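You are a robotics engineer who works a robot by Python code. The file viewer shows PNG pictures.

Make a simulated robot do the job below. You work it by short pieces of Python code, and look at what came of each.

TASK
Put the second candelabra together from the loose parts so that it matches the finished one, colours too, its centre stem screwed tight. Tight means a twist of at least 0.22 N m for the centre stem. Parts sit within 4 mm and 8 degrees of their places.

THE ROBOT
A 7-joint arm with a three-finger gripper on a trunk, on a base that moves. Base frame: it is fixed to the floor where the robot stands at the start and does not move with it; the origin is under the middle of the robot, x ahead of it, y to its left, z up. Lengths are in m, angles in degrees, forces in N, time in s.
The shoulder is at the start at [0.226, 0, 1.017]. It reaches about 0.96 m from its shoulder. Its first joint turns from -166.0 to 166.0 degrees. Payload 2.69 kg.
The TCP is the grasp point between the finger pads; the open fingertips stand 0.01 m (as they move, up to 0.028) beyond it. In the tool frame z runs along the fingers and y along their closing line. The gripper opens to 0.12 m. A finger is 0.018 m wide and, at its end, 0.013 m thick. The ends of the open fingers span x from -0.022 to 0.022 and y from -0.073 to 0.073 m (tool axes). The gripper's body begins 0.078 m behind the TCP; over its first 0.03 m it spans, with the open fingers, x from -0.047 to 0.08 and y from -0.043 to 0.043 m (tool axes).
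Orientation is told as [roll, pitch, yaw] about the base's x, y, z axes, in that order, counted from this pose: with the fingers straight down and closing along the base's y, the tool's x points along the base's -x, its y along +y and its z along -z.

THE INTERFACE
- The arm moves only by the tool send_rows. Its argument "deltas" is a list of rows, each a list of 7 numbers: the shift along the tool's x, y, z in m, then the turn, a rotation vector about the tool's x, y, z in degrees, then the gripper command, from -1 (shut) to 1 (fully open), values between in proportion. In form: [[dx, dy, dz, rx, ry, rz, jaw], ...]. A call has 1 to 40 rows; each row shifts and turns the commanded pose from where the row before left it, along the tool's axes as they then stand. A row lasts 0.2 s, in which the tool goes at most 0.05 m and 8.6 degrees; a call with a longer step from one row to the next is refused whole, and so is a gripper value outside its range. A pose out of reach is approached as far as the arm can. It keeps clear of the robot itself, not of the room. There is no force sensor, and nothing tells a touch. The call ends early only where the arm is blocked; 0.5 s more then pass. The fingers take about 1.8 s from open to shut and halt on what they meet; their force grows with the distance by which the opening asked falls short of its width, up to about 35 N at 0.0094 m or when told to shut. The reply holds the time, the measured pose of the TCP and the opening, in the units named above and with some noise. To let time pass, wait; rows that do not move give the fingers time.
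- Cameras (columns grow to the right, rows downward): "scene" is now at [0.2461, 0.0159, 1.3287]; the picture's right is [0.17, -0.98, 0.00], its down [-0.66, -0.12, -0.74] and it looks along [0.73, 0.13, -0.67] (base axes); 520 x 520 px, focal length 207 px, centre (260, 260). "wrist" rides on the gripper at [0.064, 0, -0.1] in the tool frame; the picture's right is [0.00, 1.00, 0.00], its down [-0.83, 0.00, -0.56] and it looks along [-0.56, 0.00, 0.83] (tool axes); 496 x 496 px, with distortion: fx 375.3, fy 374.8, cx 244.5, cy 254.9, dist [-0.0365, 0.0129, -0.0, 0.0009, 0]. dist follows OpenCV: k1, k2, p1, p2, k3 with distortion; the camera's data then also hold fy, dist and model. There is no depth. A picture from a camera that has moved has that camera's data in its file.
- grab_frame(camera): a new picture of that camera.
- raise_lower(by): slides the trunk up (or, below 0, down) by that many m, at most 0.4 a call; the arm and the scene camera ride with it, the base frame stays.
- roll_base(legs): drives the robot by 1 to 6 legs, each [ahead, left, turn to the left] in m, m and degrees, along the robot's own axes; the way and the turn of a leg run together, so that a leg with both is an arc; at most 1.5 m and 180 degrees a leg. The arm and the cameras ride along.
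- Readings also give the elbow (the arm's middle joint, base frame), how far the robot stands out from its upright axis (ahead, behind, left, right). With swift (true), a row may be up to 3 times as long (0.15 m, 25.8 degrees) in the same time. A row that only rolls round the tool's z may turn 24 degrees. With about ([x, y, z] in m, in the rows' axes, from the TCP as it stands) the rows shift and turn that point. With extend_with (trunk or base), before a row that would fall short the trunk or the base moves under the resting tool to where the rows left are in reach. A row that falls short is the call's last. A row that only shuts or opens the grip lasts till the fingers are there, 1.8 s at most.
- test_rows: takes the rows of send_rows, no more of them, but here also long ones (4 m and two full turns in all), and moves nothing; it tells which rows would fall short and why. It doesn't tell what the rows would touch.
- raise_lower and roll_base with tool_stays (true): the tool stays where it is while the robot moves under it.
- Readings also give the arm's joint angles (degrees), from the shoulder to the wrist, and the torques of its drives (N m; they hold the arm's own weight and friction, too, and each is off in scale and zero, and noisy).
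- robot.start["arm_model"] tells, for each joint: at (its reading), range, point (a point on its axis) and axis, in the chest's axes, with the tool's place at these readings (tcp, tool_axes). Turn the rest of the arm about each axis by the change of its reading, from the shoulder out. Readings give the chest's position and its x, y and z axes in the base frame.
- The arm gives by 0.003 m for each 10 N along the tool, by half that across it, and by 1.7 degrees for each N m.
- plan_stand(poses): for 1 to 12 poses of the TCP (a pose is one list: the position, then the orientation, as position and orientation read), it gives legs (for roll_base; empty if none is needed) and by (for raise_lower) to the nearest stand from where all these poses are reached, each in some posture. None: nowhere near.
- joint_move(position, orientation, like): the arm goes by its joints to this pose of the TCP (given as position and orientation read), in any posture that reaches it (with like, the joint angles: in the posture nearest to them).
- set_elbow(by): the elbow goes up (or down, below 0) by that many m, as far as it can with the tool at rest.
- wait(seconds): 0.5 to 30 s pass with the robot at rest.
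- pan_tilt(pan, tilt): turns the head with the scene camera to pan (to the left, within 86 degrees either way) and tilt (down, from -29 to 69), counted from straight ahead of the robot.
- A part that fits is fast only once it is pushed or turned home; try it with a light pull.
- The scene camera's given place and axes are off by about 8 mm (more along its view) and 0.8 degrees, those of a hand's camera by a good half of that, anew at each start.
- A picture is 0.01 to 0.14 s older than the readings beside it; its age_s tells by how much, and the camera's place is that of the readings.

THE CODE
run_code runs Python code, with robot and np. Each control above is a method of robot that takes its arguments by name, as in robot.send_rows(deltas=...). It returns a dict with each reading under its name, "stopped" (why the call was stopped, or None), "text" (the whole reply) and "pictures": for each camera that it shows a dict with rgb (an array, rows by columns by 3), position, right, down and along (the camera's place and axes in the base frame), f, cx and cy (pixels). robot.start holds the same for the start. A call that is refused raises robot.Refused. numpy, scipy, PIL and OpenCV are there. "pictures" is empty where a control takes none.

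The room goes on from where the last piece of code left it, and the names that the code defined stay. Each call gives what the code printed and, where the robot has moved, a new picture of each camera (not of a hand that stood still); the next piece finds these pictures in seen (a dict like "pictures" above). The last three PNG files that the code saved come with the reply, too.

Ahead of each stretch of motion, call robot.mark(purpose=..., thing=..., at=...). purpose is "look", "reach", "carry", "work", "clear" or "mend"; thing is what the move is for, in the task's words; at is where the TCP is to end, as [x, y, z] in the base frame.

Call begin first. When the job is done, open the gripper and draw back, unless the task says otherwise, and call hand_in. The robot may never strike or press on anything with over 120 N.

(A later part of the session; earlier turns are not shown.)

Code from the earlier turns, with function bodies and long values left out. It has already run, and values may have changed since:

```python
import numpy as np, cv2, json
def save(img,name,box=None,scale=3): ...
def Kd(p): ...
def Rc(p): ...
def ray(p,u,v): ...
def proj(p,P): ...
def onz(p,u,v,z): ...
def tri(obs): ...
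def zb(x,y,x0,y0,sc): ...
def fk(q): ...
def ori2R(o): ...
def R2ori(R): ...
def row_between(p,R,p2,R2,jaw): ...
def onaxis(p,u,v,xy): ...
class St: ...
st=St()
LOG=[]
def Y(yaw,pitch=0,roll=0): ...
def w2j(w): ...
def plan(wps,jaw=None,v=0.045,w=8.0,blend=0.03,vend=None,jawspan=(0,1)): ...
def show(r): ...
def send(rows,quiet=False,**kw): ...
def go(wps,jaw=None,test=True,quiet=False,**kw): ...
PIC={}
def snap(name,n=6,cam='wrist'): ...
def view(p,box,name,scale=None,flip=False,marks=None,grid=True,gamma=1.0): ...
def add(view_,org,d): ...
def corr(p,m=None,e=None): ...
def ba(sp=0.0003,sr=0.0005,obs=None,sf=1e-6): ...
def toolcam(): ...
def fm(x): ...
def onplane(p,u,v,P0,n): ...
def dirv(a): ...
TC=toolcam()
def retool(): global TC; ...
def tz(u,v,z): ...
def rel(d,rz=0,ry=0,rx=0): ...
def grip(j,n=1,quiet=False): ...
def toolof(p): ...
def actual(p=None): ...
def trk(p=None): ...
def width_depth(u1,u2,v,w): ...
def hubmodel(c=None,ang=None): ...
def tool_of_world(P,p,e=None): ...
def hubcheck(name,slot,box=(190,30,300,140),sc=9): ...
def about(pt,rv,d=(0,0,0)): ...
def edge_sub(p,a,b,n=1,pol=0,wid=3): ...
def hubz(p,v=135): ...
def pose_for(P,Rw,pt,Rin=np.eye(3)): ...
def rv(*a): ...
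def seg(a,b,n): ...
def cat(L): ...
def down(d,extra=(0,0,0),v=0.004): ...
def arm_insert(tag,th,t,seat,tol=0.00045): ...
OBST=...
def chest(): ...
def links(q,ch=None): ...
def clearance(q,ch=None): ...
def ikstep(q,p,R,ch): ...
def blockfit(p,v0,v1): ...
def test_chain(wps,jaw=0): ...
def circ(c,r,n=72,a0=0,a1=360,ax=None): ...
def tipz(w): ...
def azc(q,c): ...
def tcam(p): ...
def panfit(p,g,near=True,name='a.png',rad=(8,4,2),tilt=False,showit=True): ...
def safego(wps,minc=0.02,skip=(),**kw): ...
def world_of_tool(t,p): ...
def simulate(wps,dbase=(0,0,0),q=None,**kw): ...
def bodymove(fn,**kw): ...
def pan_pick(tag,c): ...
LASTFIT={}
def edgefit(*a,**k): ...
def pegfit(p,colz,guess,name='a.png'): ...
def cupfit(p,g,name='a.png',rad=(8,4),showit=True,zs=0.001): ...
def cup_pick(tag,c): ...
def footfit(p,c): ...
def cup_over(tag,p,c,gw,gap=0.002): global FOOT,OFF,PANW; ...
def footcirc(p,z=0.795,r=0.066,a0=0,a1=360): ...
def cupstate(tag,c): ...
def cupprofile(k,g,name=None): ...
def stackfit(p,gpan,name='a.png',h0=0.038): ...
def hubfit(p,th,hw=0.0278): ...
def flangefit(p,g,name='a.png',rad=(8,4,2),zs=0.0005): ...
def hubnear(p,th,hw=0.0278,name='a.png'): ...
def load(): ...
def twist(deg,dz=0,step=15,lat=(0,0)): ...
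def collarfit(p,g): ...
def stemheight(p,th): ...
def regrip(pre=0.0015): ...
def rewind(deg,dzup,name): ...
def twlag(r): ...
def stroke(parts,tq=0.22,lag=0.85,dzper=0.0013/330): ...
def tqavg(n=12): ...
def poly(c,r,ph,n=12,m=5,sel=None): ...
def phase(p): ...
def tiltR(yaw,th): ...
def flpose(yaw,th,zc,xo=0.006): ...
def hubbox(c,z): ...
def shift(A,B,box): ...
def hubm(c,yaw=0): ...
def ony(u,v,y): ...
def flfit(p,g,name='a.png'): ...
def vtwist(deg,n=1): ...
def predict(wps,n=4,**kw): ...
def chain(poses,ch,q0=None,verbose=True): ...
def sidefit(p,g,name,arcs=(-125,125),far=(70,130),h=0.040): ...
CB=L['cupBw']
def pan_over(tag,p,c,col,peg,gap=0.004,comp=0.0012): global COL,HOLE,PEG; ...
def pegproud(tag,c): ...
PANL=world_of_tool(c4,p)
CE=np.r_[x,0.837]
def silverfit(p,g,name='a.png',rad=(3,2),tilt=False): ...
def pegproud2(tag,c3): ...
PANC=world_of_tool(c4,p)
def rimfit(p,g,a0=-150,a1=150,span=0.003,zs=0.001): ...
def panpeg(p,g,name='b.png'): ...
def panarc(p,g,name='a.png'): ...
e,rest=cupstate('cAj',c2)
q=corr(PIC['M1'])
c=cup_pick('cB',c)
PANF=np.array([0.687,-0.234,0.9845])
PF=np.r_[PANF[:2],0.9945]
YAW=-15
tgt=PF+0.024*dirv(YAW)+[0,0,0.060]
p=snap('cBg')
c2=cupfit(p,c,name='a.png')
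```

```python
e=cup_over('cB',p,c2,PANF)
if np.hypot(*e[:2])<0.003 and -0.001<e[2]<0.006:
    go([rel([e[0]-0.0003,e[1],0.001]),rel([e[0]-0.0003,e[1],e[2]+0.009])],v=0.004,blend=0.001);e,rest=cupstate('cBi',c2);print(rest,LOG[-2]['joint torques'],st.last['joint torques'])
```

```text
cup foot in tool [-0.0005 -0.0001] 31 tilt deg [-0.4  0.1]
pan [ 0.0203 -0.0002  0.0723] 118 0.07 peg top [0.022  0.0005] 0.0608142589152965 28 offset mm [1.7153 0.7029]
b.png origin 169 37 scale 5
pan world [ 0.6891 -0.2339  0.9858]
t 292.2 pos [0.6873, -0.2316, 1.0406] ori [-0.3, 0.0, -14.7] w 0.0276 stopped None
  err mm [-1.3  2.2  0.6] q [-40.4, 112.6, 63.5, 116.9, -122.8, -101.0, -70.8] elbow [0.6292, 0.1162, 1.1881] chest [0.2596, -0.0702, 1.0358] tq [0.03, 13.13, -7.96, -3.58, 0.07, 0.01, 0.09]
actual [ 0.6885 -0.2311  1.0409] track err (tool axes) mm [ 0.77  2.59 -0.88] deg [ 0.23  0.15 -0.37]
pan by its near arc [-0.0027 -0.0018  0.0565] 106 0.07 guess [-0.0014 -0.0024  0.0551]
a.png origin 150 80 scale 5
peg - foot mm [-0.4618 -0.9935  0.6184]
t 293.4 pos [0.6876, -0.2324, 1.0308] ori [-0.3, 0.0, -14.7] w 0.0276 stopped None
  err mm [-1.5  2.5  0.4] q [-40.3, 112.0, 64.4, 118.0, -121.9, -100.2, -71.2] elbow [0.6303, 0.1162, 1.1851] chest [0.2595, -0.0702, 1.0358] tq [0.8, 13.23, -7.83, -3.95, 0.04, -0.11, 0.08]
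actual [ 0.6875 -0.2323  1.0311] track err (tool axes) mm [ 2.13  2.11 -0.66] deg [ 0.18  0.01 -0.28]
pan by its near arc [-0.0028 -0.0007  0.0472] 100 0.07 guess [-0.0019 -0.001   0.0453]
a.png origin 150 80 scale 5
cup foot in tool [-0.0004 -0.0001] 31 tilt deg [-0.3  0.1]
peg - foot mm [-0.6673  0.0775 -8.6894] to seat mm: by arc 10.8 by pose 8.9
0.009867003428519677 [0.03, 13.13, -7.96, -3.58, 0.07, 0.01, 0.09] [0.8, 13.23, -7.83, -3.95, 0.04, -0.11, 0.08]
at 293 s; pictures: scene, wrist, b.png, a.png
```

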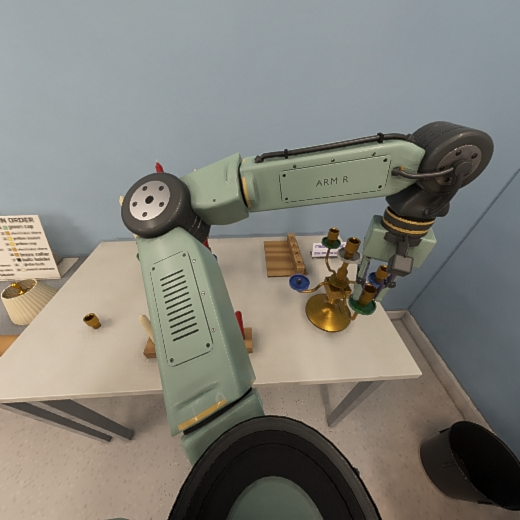

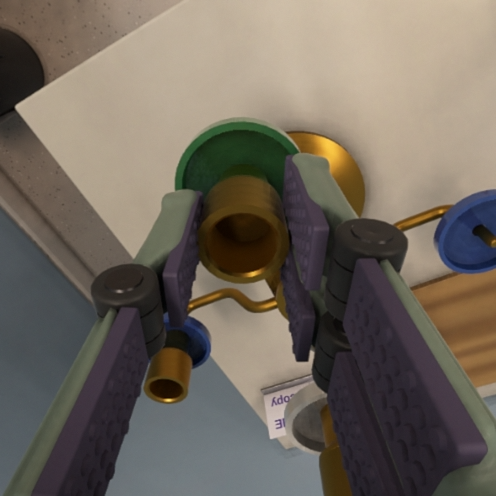

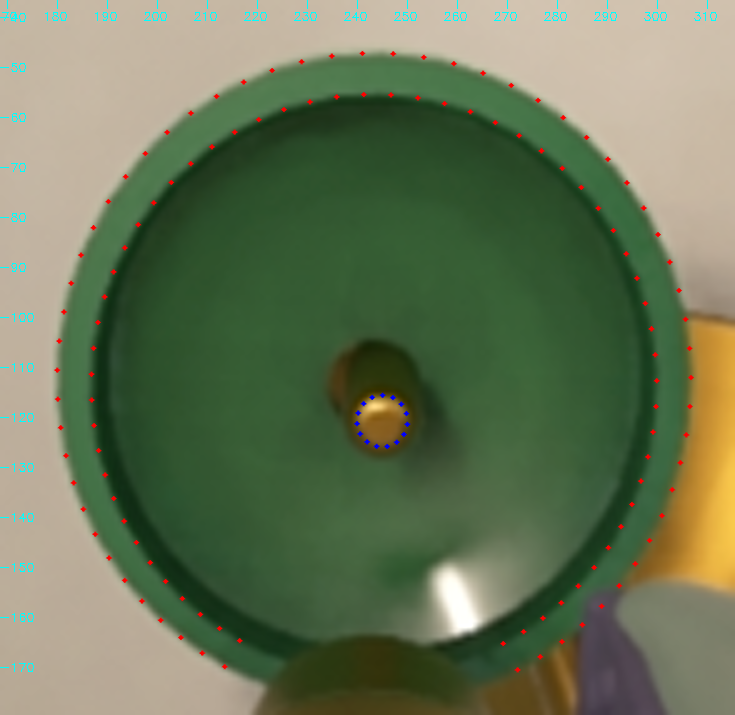

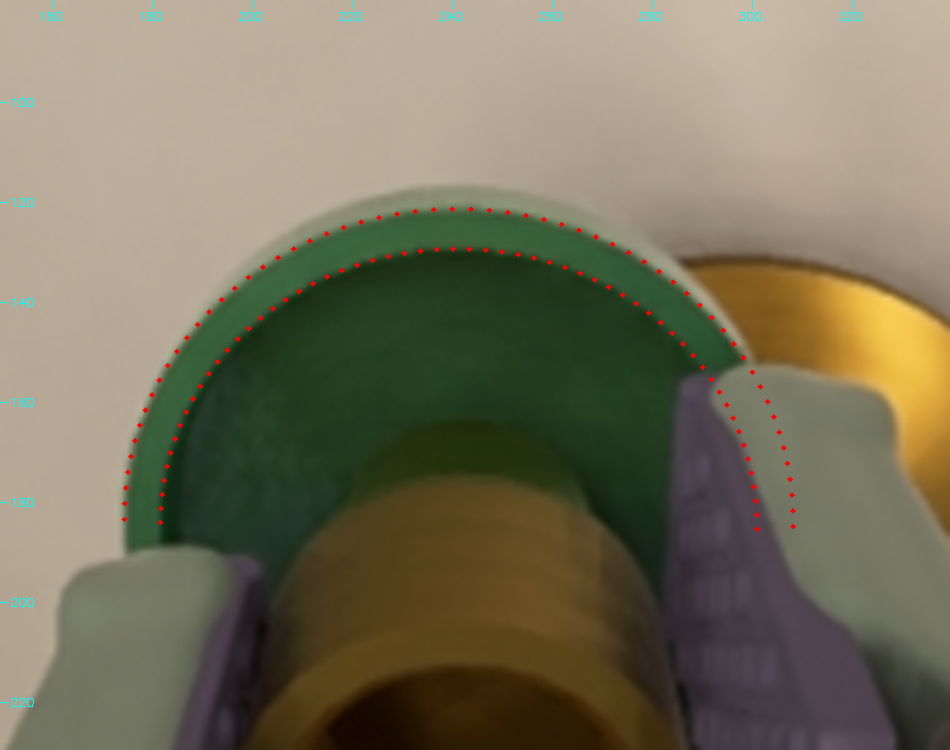

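```python
down(0.0098,[-0.0003,0,0]);e,rest=cupstate('cBj',c2);print(rest,st.last['joint torques'])
if e[2]>-0.0155: raise Exception('not home')
PANF=PANW.copy()
robot.mark(purpose='clear',thing='candle cup',at=[0.688,-0.234,1.06])
send([[0,0,-0.001,0,0,0,w2j(0.030)],[0,0,0,0,0,0,w2j(0.042)]],quiet=True)
OBST['frontcup']=(PANF[:2],0.79,1.026,0.016)
robot.mark(purpose='reach',thing='candle cup',at=[0.635,0.473,0.835])
safego([(st.p+[0,0,0.04],None,0.025),([0.62,0.10,1.04],Y(8)),([0.60,0.36,1.02],Y(25)),([0.638,0.472,0.94],Y(32)),([0.638,0.472,0.872],Y(32),0.03)],skip=('hand',),blend=0.035)
p=snap('cEa');trk(p);c=cupfit(p,tool_of_world(CE,p),rad=(12,6,3),name='b.png');print(world_of_tool(c,p))
```

```text
t 294.4 pos [0.6871, -0.2329, 1.025] ori [-0.3, -0.1, -14.7] w 0.0276 stopped None
  err mm [-2.3  2.1  4.4] q [-40.3, 111.3, 65.1, 118.8, -121.1, -99.6, -71.4] elbow [0.6393, 0.1196, 1.1807] chest [0.2593, -0.0702, 1.036] tq [0.4, 12.18, -6.93, -2.65, 0.13, 0.04, -0.01]
actual [ 0.6869 -0.233   1.0237] track err (tool axes) mm [ 2.86  1.35 -3.09] deg [ 0.21  0.07 -0.29]
pan by its near arc [-0.0024 -0.0007  0.04  ] 99 0.08 guess [-0.0023 -0.0002  0.0379]
a.png origin 150 80 scale 5
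cup foot in tool [-0.0005 -0.0001] 40 tilt deg [-0.3  0.1]
peg - foot mm [ -0.2427   0.055  -15.8992] to seat mm: by arc 3.6 by pose 1.6
0.0025761829542935225 [0.4, 12.18, -6.93, -2.65, 0.13, 0.04, -0.01]
pred q [-100.   89.   77.   75.  -85. -102.   -7.] elbow [0.334 0.291 1.035] clear [((0.092, 17), ('wrist', 'M_FL')), ((0.111, 0), ('elbow', 'M_FR')), ((0.112, 17), ('fore', 'M_FL'))]
t 300.1 pos [0.6344, 0.4739, 0.8686] ori [-0.3, 0.5, 31.8] w 0.0422 stopped None
  err mm [-3.6  1.9 -3.4] q [-101.3, 94.6, 86.0, 74.8, -93.8, -95.5, -6.0] elbow [0.3289, 0.2872, 1.0695] chest [0.2611, -0.0707, 1.0391] tq [1.13, 22.07, -9.27, 0.01, 0.07, 0.02, 0.08]
actual [0.6332 0.4747 0.8691] track err (tool axes) mm [2.66 4.79 2.92] deg [0.31 0.46 0.08]
cup top in tool [-0.0042  0.0007  0.0376] 52 41 0.37
b.png origin 178 108 scale 6
[0.6363 0.4771 0.8314]
at 300 s; pictures: scene, wrist, a.png, b.png
```

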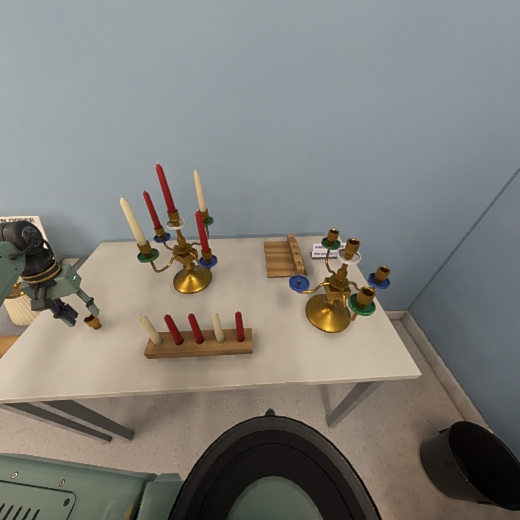

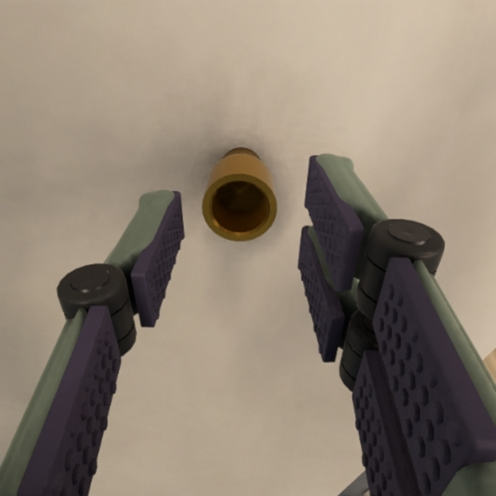

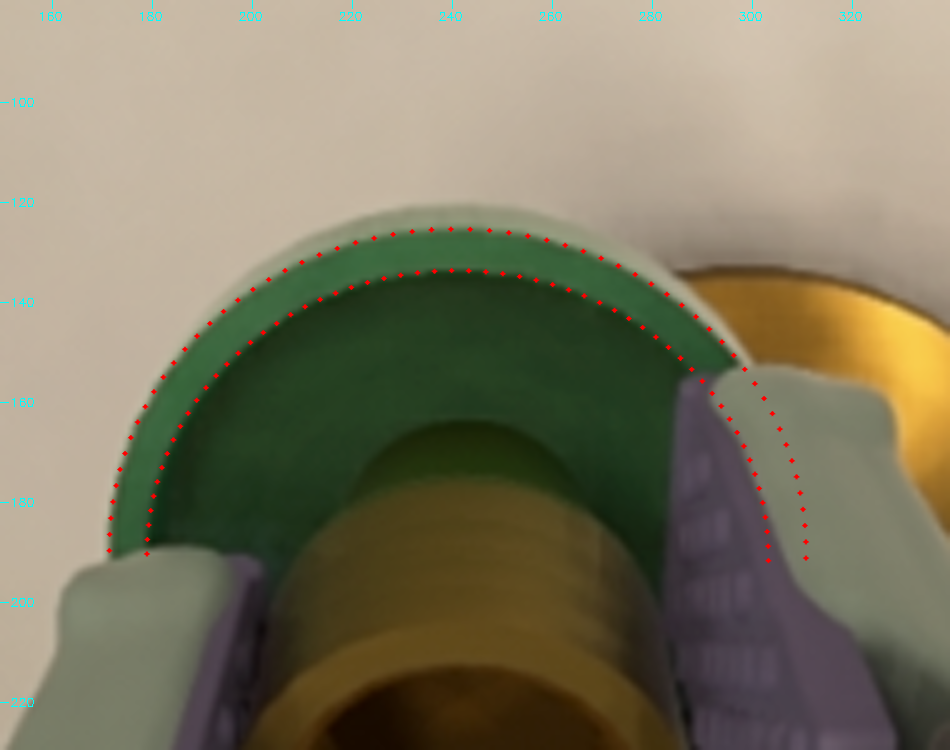

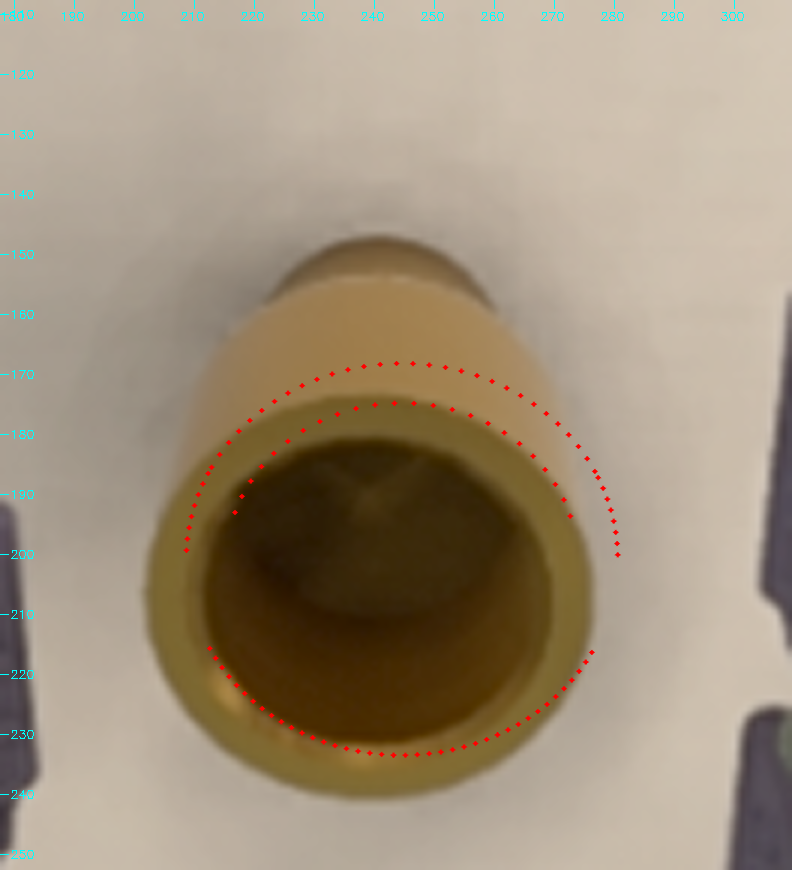

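```python
g=tool_of_world(CE,p);c=cupfit(p,tz(239.3,208.7,g[2]),rad=(4,2),name='c.png');print(world_of_tool(c,p))
if LASTFIT['inl']<95: raise Exception('poor fit')
c=cup_pick('cE',c)
robot.mark(purpose='carry',thing='candle cup',at=[0.775,-0.104,0.975])
PLp=np.r_[PANL[:2],0.947];YAW=10
tgt=PLp+0.024*dirv(YAW)+[0,0,0.060]
safego([(st.p+[-0.003,0,0.12],None),([0.60,0.36,1.04],Y(26)),([0.625,0.15,1.05],Y(18)),([0.76,-0.04,1.03],Y(12)),(tgt,Y(YAW),0.04)],skip=('hand',),blend=0.05)
p=snap('cEg');trk(p);c2=cupfit(p,c,name='a.png');pn,pg=panpeg(p,tool_of_world(PANL,p))
```

```text
cup top in tool [-0.0036 -0.0014  0.0305] 107 106 0.07
c.png origin 171 113 scale 6
[0.6369 0.4751 0.8385]
t 301.5 pos [0.6362, 0.4746, 0.8375] ori [-0.3, 0.5, 32.3] w 0.0399 stopped None
  err mm [-5.6  1.9 -2. ] q [-100.9, 91.8, 87.3, 75.0, -91.4, -93.6, -6.6] elbow [0.3301, 0.2907, 1.0523] chest [0.2611, -0.0707, 1.0391] tq [0.21, 22.7, -9.36, 0.62, 0.1, -0.03, 0.01]
actual [0.6374 0.473  0.836 ] track err (tool axes) mm [3.48 2.61 3.5 ] deg [ 0.3   0.56 -0.1 ]
cup top in tool [ 0.0004  0.0003 -0.0005] 110 110 0.09
b.png origin 167 140 scale 6
t 302.7 pos [0.6371, 0.4736, 0.8358] ori [-0.3, 0.5, 32.3] w 0.0284 stopped None
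  err mm [-4.3  1.1 -3.7] q [-100.9, 91.7, 87.3, 75.0, -91.3, -93.5, -6.6] elbow [0.3315, 0.2888, 1.0526] chest [0.2611, -0.0708, 1.0391] tq [-0.22, 22.55, -9.17, 0.8, 0.03, -0.14, 0.03]
cup top in tool [ 0.0009  0.0005 -0.0013] 100 96 0.11
a.png origin 167 140 scale 6
pred q [ -58.  123.   82.  107. -124.  -87.  -61.] elbow [0.551 0.163 1.24 ] clear [((0.1, 3), ('wrist', 'M_FL')), ((0.12, 3), ('fore', 'M_FL')), ((0.12, 18), ('wrist', 'centrecup'))]
t 307.1 pos [0.7973, -0.0977, 1.0058] ori [-0.5, 0.5, 10.0] w 0.0284 stopped None
  err mm [-1.7  2.5 -1.2] q [-55.5, 111.0, 73.6, 107.3, -115.6, -98.1, -67.0] elbow [0.5801, 0.1827, 1.1747] chest [0.2607, -0.0701, 1.0371] tq [0.29, 15.31, -9.41, -2.63, -0.03, 0.01, 0.09]
actual [ 0.7972 -0.0983  1.0067] track err (tool axes) mm [1.51 2.2  0.34] deg [ 0.49  0.31 -0.07]
cup top in tool [ 0.001   0.0005 -0.0017] 102 92 0.18
a.png origin 167 140 scale 6
pan [ 0.0228 -0.0015  0.0696] 120 0.07 peg top [ 0.0234 -0.0005] 0.05812252243779997 30 offset mm [0.5868 0.9058]
b.png origin 165 30 scale 5
at 307 s; pictures: scene, wrist, c.png, a.png, b.png
```

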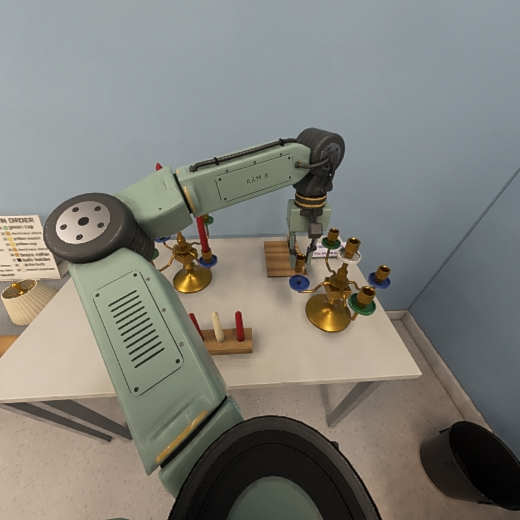

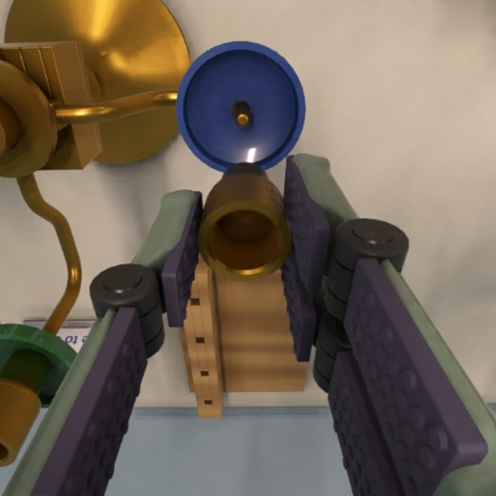

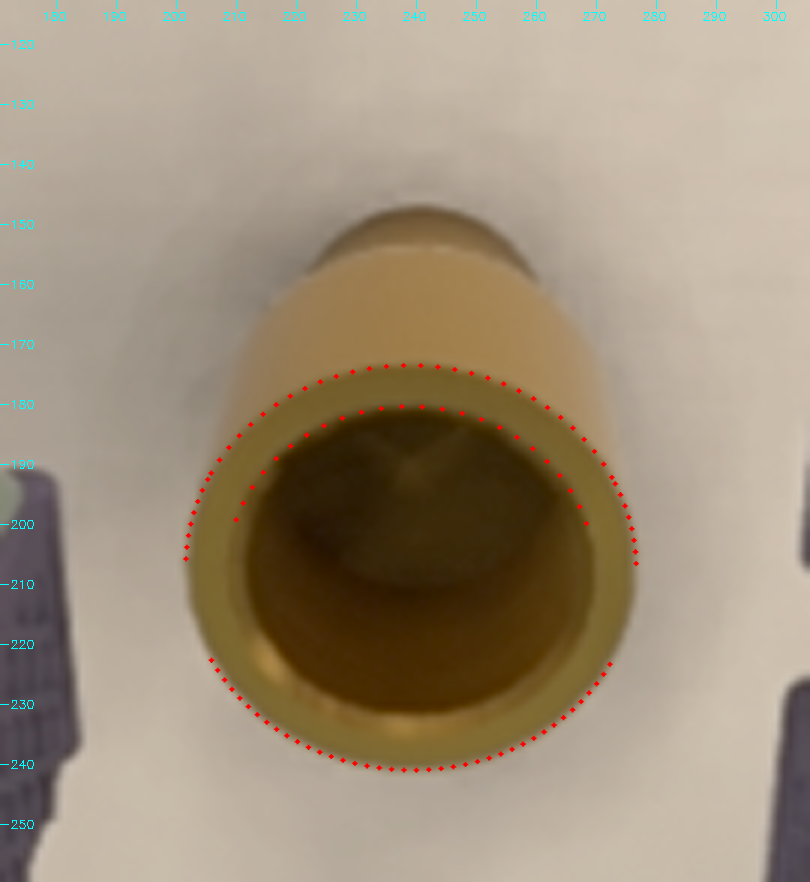

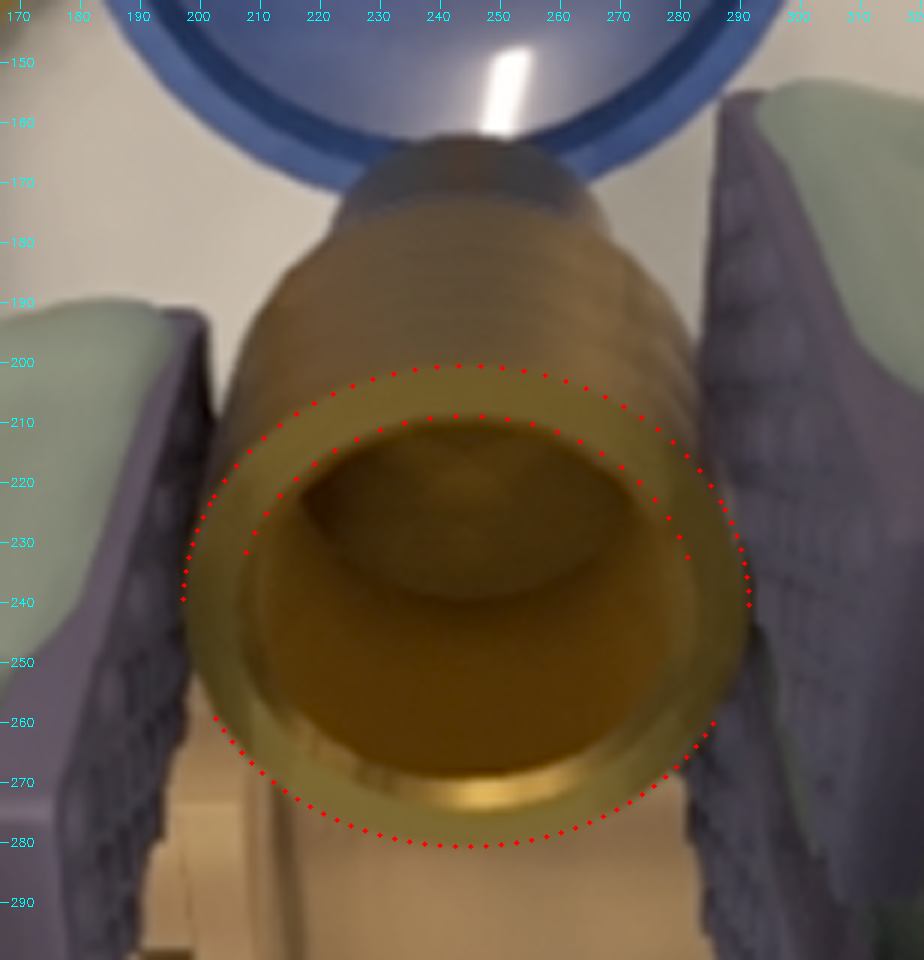

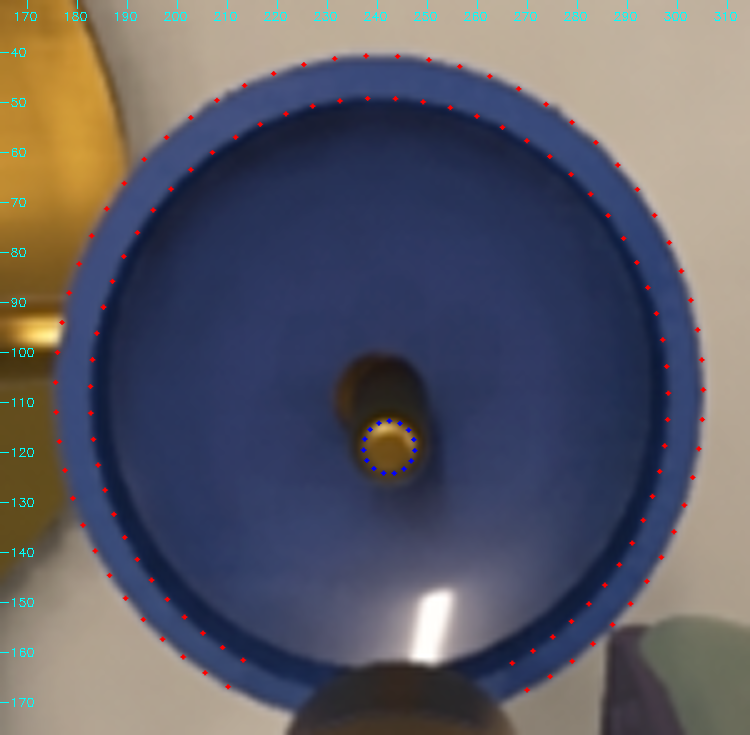

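```python
e=cup_over('cE',p,c2,PANL)
if np.hypot(*e[:2])<0.003 and -0.001<e[2]<0.006:
    go([rel([e[0]-0.0003,e[1],0.001]),rel([e[0]-0.0003,e[1],e[2]+0.009])],v=0.004,blend=0.001);e,rest=cupstate('cEi',c2);print(rest,LOG[-2]['joint torques'],st.last['joint torques'])
    if e[2]<-0.007 and np.hypot(*e[:2])<0.002:
        down(0.0182+e[2],[e[0]*0.4,e[1]*0.4,0]);e,rest=cupstate('cEj',c2);print(rest,st.last['joint torques'])
```

```text
cup foot in tool [0.0003 0.0007] 34 tilt deg [-0.9  0.2]
pan [ 0.0228 -0.0015  0.0696] 120 0.07 peg top [ 0.0234 -0.0005] 0.05812252243779997 30 offset mm [0.5868 0.9058]
b.png origin 165 30 scale 5
pan world [ 0.7747 -0.1044  0.9372]
t 308.4 pos [0.7742, -0.1023, 0.9955] ori [-0.5, 0.5, 10.0] w 0.0284 stopped None
  err mm [-2.3  3.1  0.5] q [-57.4, 110.1, 72.8, 112.5, -115.8, -97.0, -70.2] elbow [0.5713, 0.1905, 1.1686] chest [0.2607, -0.0701, 1.0371] tq [0.01, 14.79, -8.83, -2.64, 0.13, 0.03, 0.13]
actual [ 0.7743 -0.1037  0.9953] track err (tool axes) mm [ 1.89  2.02 -0.3 ] deg [0.4  0.34 0.09]
pan by its near arc [-0.0005 -0.0011  0.0581] 105 0.11 guess [-0.0007 -0.0003  0.0581]
a.png origin 150 80 scale 5
peg - foot mm [-0.18   -0.8555  2.4783]
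t 309.5 pos [0.7754, -0.1045, 0.9837] ori [-0.5, 0.5, 10.0] w 0.0284 stopped None
  err mm [-1.7  1.7  0.2] q [-57.1, 109.3, 73.8, 113.3, -114.7, -96.2, -70.7] elbow [0.5741, 0.1912, 1.1673] chest [0.2607, -0.0701, 1.0371] tq [0.28, 14.99, -8.65, -3.02, 0.01, 0.07, 0.03]
actual [ 0.7758 -0.1037  0.9841] track err (tool axes) mm [ 0.85  2.62 -0.61] deg [0.46 0.32 0.  ]
pan by its near arc [-0.0002  0.0001  0.0472] 99 0.11 guess [ 0.0009 -0.0001  0.047 ]
a.png origin 150 80 scale 5
cup foot in tool [0.0006 0.0007] 38 tilt deg [-0.5  0.3]
peg - foot mm [-0.2103  0.3076 -8.408 ] to seat mm: by arc 11.1 by pose 10.8
0.01096650125840927 [0.01, 14.79, -8.83, -2.64, 0.13, 0.03, 0.13] [0.28, 14.99, -8.65, -3.02, 0.01, 0.07, 0.03]
t 310.5 pos [0.7748, -0.1032, 0.9768] ori [-0.4, 0.3, 10.0] w 0.0284 stopped None
  err mm [-2.4  2.8  3.1] q [-57.4, 109.4, 74.9, 114.0, -114.3, -94.9, -70.6] elbow [0.5742, 0.1927, 1.1629] chest [0.2604, -0.0701, 1.0375] tq [0.55, 13.22, -6.81, -1.95, 0.11, 0.2, 0.02]
actual [ 0.7762 -0.1034  0.9774] track err (tool axes) mm [ 0.49  2.75 -3.69] deg [ 0.37  0.24 -0.14]
pan by its near arc [-0.0001  0.0001  0.04  ] 101 0.1 guess [ 0.0015 -0.0004  0.0403]
a.png origin 150 80 scale 5
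cup foot in tool [0.0006 0.0008] 40 tilt deg [-0.5  0.3]
peg - foot mm [ -0.0894   0.1946 -15.6703] to seat mm: by arc 3.8 by pose 4.1
0.003981610507327843 [0.55, 13.22, -6.81, -1.95, 0.11, 0.2, 0.02]
at 311 s; pictures: scene, wrist, b.png, a.png
```

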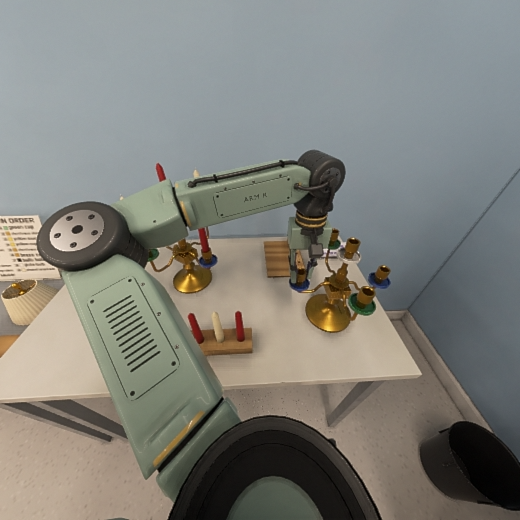

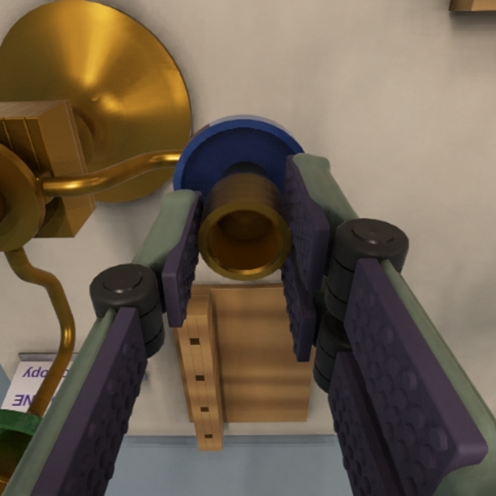

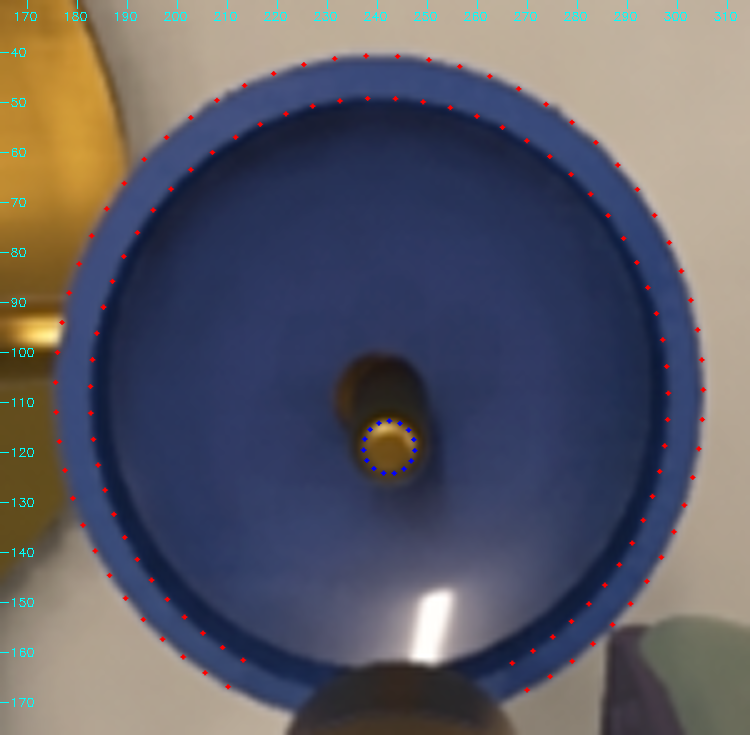

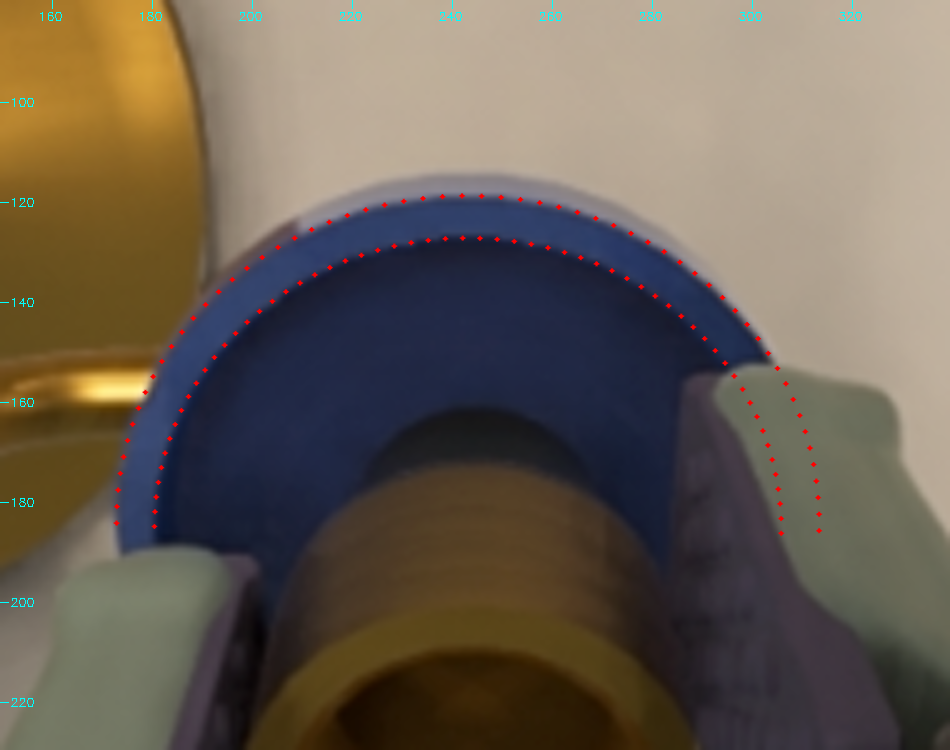

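```python
q=corr(PIC['M1'])
F={k:onz(q,u,v,0.8215) for k,(u,v) in {4:(250.3,98),3:(183,82.5),2:(114,67.5),1:(43,52)}.items()}
Tp={k:onz(q,u,v,0.944) for k,(u,v) in {4:(251,145),3:(151.5,122),2:(46.5,100.5)}.items()}
F[0]=F[1]+(F[1]-F[4])/3;print(F,Tp)
for k in range(5): OBST['cand%d'%k]=(F[k][:2],0.79,0.95,0.012)
pp=PIC['cEf'];cc=cupfit(pp,np.array([0.0009,0.0005,-0.0013]),showit=False)
for R_ in(0.0095,0.010,0.0105):
    d,inf=edgefit(tcam(pp),lambda y:circ(cc+[0,0,y[0]],R_,20,135,225),[0.018],rad=(5,3,2));print('bore R',R_,'depth',d,inf['inl'])
PANL=PANW.copy()
robot.mark(purpose='clear',thing='candle cup',at=[0.775,-0.104,1.02])
send([[0,0,-0.001,0,0,0,w2j(0.030)],[0,0,0,0,0,0,w2j(0.042)]],quiet=True)
OBST['leftcup']=(PANL[:2],0.79,0.978,0.016)
robot.mark(purpose='reach',thing='ivory candle',at=[float(F[4][0]),float(F[4][1]),0.888])
CY=-77
safego([(st.p+[0,0,0.04],None,0.025),([0.64,0.16,1.02],Y(-62)),([F[4][0]+0.003,F[4][1]-0.002,1.005],Y(CY)),([F[4][0]+0.003,F[4][1]-0.002,0.980],Y(CY),0.025)],jaw=w2j(0.036),jawspan=(0.3,1),skip=('hand',),blend=0.025)
p=snap('k4a');trk(p);view(p,(190,80,310,260),'a.png',5,gamma=0.9,marks=[(proj(corr(p),np.array([F[4],[*F[4][:2],0.944]])),(255,0,0))])
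```

```text
{4: array([0.6066, 0.2523, 0.8215]), 3: array([0.6184, 0.1982, 0.8215]), 2: array([0.6305, 0.1446, 0.8215]), 1: array([0.6424, 0.0911, 0.8215]), 0: array([0.6543, 0.0374, 0.8215])} {4: array([0.6075, 0.252 , 0.944 ]), 3: array([0.6182, 0.199 , 0.944 ]), 2: array([0.6302, 0.146 , 0.944 ])}
cup top in tool [ 0.0009  0.0005 -0.0014] 100 96 0.11
bore R 0.0095 depth [0.0153] 10
bore R 0.01 depth [0.0161] 14
bore R 0.0105 depth [0.0171] 15
pred q [-107.   91.   62.  116. -104. -114.   65.] elbow [0.285 0.283 1.06 ] clear [((0.084, 14), ('wrist', 'M_FL')), ((0.1, 0), ('wrist', 'centrecup')), ((0.104, 14), ('fore', 'M_FL'))]
t 314.7 pos [0.6067, 0.252, 0.979] ori [-0.3, -0.3, -76.7] w 0.0356 stopped None
  err mm [-2.9  1.7 -1. ] q [-113.8, 104.6, 71.0, 115.4, -112.0, -100.4, 70.3] elbow [0.2518, 0.2592, 1.1384] chest [0.2606, -0.071, 1.0357] tq [0.4, 15.56, -8.84, -2.06, 0.06, -0.01, -0.01]
actual [0.6058 0.2525 0.98  ] track err (tool axes) mm [ 3.   -3.22 -0.03] deg [ 0.41 -0.29 -0.4 ]
a.png origin 190 80 scale 5
at 315 s; pictures: scene, wrist, a.png
```

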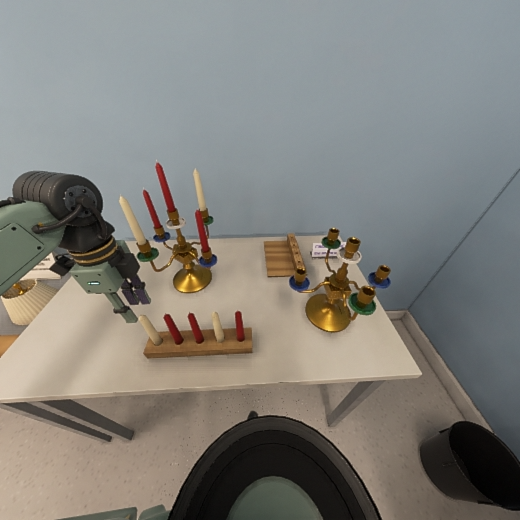

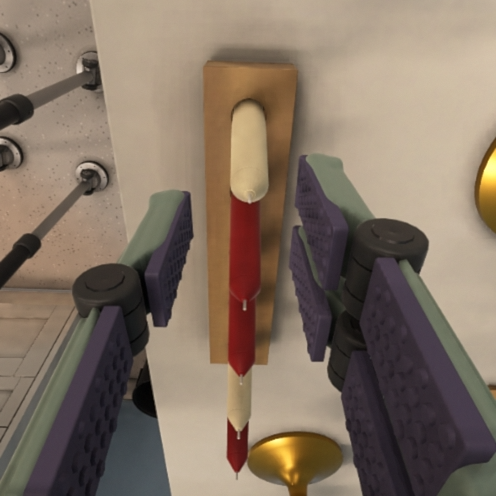

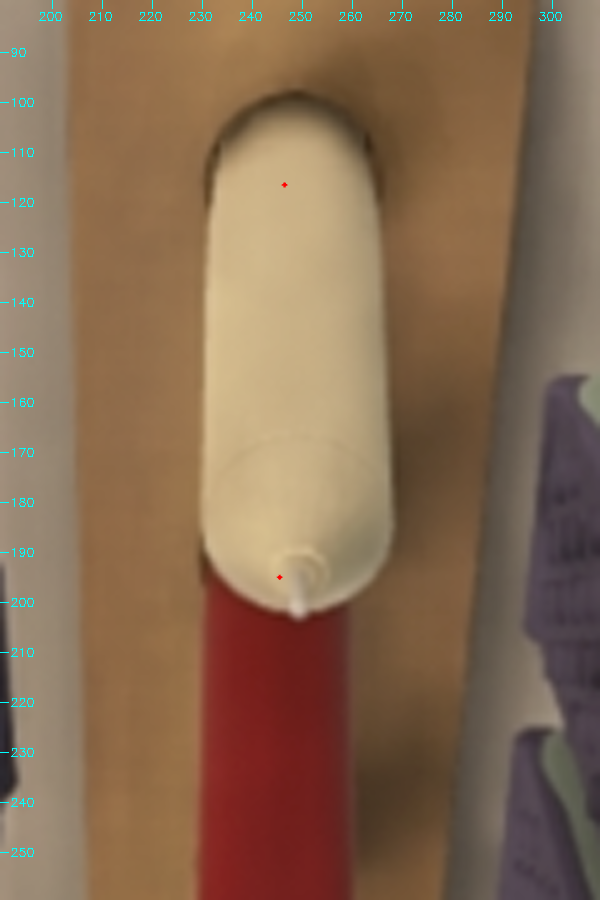

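```python
a,R=actual(p);tip=tz(249.3,194.5,a[2]-0.944);foot=tz(248.5,116.5,a[2]-0.8215);print(tip,foot,world_of_tool(tip,p))
ax=tip+(foot-tip)*0.056/0.1225
go([rel([ax[0],ax[1],0.012]),rel([ax[0],ax[1],ax[2]])],v=0.022,blend=0.005,jaw=w2j(0.032))
p=snap('k4e');trk(p)
def candlefit(p,z0,z1,g=(0,0,0.0,0.0),Rz=None,name='a.png',rad=(8,4,2),box=(190,110,300,430),sc=3):
    """silhouette of a tapered candle near the tool axis; returns y(z), and apparent radius at x=0"""
    q=tcam(p);out=[];img=p['rgb'].astype(float)
    return out
view(p,(180,110,310,450),'a.png',3,gamma=0.9,marks=[(proj(TC,np.array([[0,0,z] for z in(-0.062,-0.056,-0.045,0,0.0665)])),(255,0,0))])
```

```text
[0.     0.0025 0.036 ] [0.0004 0.0033 0.1585] [0.608  0.2528 0.944 ]
t 316.3 pos [0.609, 0.2512, 0.8867] ori [-0.3, -0.2, -77.0] w 0.0323 stopped None
  err mm [-3.4  0.1 -1.3] q [-114.0, 98.8, 80.9, 120.5, -102.6, -93.4, 69.1] elbow [0.2484, 0.2683, 1.0957] chest [0.2616, -0.0711, 1.0327] tq [0.06, 15.03, -9.04, -0.63, 0.08, 0.01, 0.04]
actual [0.6108 0.2519 0.8869] track err (tool axes) mm [ 1.11 -1.3   1.03] deg [ 0.28 -0.31 -0.04]
a.png origin 180 110 scale 3
at 316 s; pictures: scene, wrist, a.png
```

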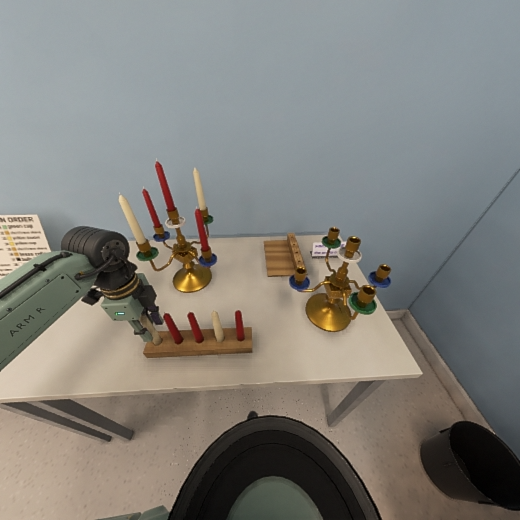

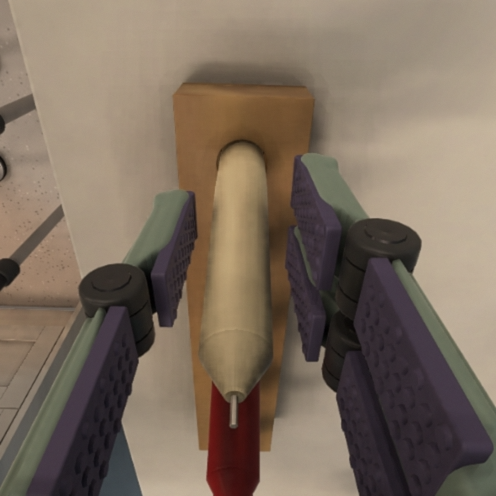

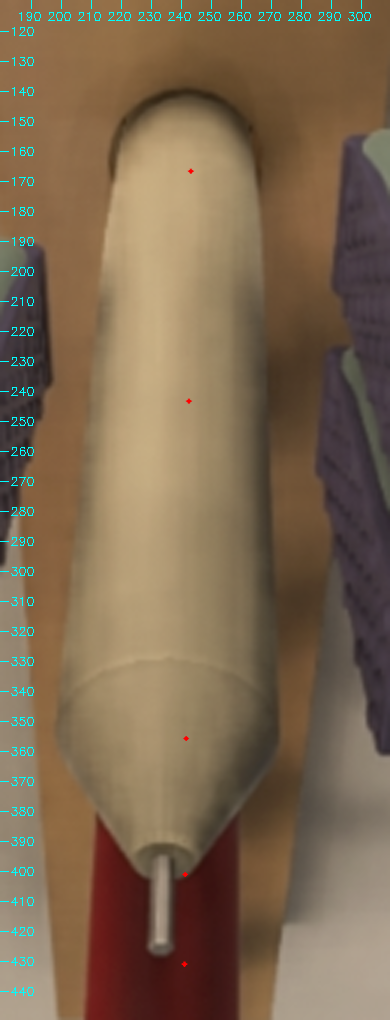

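```python
CAMT=np.array(TC['position'])
def cmodel(tip,sl,shape,s_list,parts=('sil','sh','tip'),Lc=None,rb=None):
    hc,rs,k,rt=shape
    axv=np.array([sl[0],sl[1],1.0]);axv/=np.linalg.norm(axv);tip=np.array(tip);P=[];T=[]
    e1=np.array([1,0,0.])-axv*axv[0];e1/=np.linalg.norm(e1);e2=np.cross(axv,e1);B=np.c_[e1,e2,axv]
    cam=B.T@(CAMT-tip);az=np.arctan2(cam[1],cam[0]);dd=np.hypot(cam[0],cam[1])
    if 'sil' in parts:
        rc=rs+k*(cam[2]-hc);al=np.arccos(rc/dd)
        for sg in(1,-1):
            for s in s_list:
                r=rs+k*(s-hc);u=np.array([np.cos(az+sg*al),np.sin(az+sg*al),0]);P.append(tip+B@(r*u+[0,0,s]));T.append(B@(k*u+[0,0,1]))
    out=[(np.array(P),np.array(T))] if P else []
    if 'sh' in parts: out.append(circ(tip+axv*hc,rs,16,-55,55,B))
    if 'tip' in parts: out.append(circ(tip,rt,8,-70,70,B))
    if 'cone' in parts:
        kk=(rs-rt)/hc;rc=rt+kk*cam[2];al=np.arccos(np.clip(rc/dd,-1,1));P=[];T=[]
        for sg in(1,-1):
            for s in np.linspace(0.2,0.8,6)*hc:
                u=np.array([np.cos(az+sg*al),np.sin(az+sg*al),0]);P.append(tip+B@((rt+kk*s)*u+[0,0,s]));T.append(B@(kk*u+[0,0,1]))
        out.append((np.array(P),np.array(T)))
    if Lc is not None: out.append(circ(tip+axv*Lc,rb,24,-60,60,B))
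    return cat(out)
p=PIC['k4e'];q=tcam(p);a,R=actual(p);zt=a[2]-0.944;zb=a[2]-0.8215
h,inf=edgefit(q,lambda y:circ([y[0],y[1],zb],y[2],30,-88,88),[0.0005,-0.0007,0.0107],rad=(4,2,1.5));print('hole',h,inf['inl'],'zt',zt,'zb',zb)
t0=tz(233.7,396.5,zt);print(t0)
sl_=np.linspace(0.015,0.112,20)
f=lambda y:cmodel([y[0],y[1],y[2]],[(h[0]-y[0])/(zb-y[2]),y[3]*10],[y[4],y[5],y[6]*10,y[7]],sl_,('sil','sh','tip','cone'))
x,inf=edgefit(q,f,[t0[0],t0[1],zt,0.0006,0.012,0.0076,0.0018,0.0017],rad=(5,3,2,1.5),prior=lambda y:[(y[2]-zt)/0.001])
print(x*1e3,inf['n'],inf['inl'],inf['med'])
view(p,(180,110,310,450),'a.png',3,gamma=0.9,marks=[(inf['uv'],(255,0,0))])
```

```text
hole [ 0.0013 -0.0008  0.0103] 18 zt -0.05705381166112178 zb 0.06544618833887816
[ 0.0028 -0.0014 -0.0571]
[  2.5509  -1.2795 -56.9642   0.4362   9.6224   7.6159   2.9449   1.8897] 66 63 0.11867646213773583
a.png origin 180 110 scale 3
at 316 s; pictures: a.png
```

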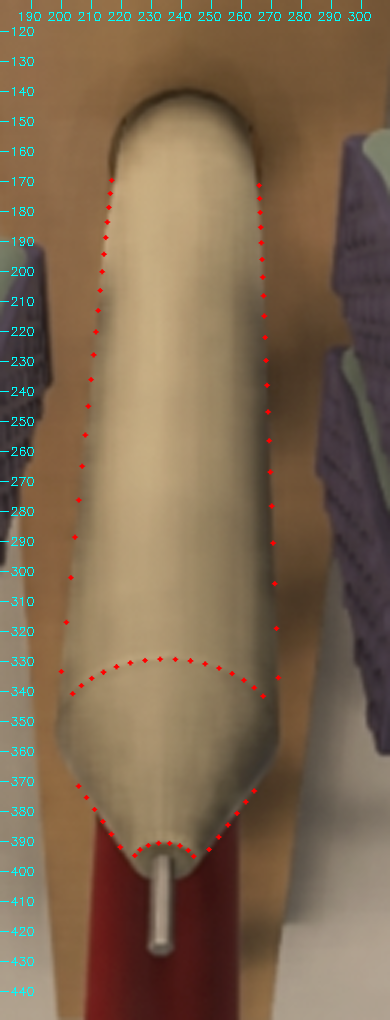

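```python
SH=[x[4],x[5],x[6]*10,x[7]]
r=send([[0.0016,-0.0011,0,0,0,0,w2j(0.025)],[0,0,0,0,0,0,w2j(0.0125)]]);p=snap('k4f')
def heldfit(p,zt,name='a.png',smax=0.10,Lc=None,g=None):
    q=tcam(p);sl_=np.linspace(0.015,smax,20);best=None
    f=lambda y:cmodel(y[:3],[y[3]*10,y[4]*10],SH,sl_,('sil','sh','tip','cone'))
    for dx in((-0.001,0,0.001) if g is None else (0,)):
        x0=[dx,0,zt,0,0] if g is None else g
        x,inf=edgefit(q,f,x0,rad=(7,4,2,1.5),prior=lambda y:[(y[2]-zt)/0.001,y[3]/0.001])
        sc=inf['inl']/(0.25+inf['med'])
        if best is None or sc>best[0]: best=(sc,x,inf)
    _,x,inf=best;print('tip',(x[:3]*1e3).round(1),'tilt deg',np.degrees(x[3:]*10).round(2),inf['n'],inf['inl'],round(inf['med'],2))
    view(p,(180,100,310,450),name,3,gamma=0.9,marks=[(inf['uv'],(0,0,255))]);return x
xh=heldfit(p,-0.057)
if not 0.016<r['width']<0.022: raise Exception('grip')
robot.mark(purpose='carry',thing='ivory candle',at=[0.907,-0.189,1.10])
go([(st.p+[0,0,0.045],None)],v=0.012)
p=snap('k4g');trk(p);view(p,(200,90,290,190),'b.png',9,gamma=0.9)
```

```text
t 317.1 pos [0.607, 0.2531, 0.8858] ori [-0.3, -0.2, -77.0] w 0.018 stopped None
  err mm [-3.9  0.7 -2.2] q [-114.3, 98.7, 80.8, 120.6, -102.5, -93.5, 69.3] elbow [0.2477, 0.2652, 1.0923] chest [0.2616, -0.0711, 1.0328] tq [0.43, 15.82, -8.66, -0.87, 0.06, -0.01, -0.01]
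tip [  1.   -0.6 -57.1] tilt deg [-0.12  0.6 ] 62 51 0.21
a.png origin 180 100 scale 3
t 318.5 pos [0.6075, 0.2547, 0.9317] ori [-0.2, -0.2, -77.1] w 0.018 stopped None
  err mm [-3.4  2.3 -1.3] q [-114.0, 101.2, 76.0, 118.2, -106.8, -96.9, 70.1] elbow [0.2503, 0.2629, 1.1165] chest [0.2612, -0.0705, 1.0375] tq [-0.1, 15.94, -9.18, -1.53, 0.04, -0.04, 0.02]
actual [0.6073 0.2549 0.9323] track err (tool axes) mm [ 3.24 -2.95  0.67] deg [ 0.41 -0.27 -0.04]
b.png origin 200 90 scale 9
at 319 s; pictures: scene, wrist, a.png, b.png
```

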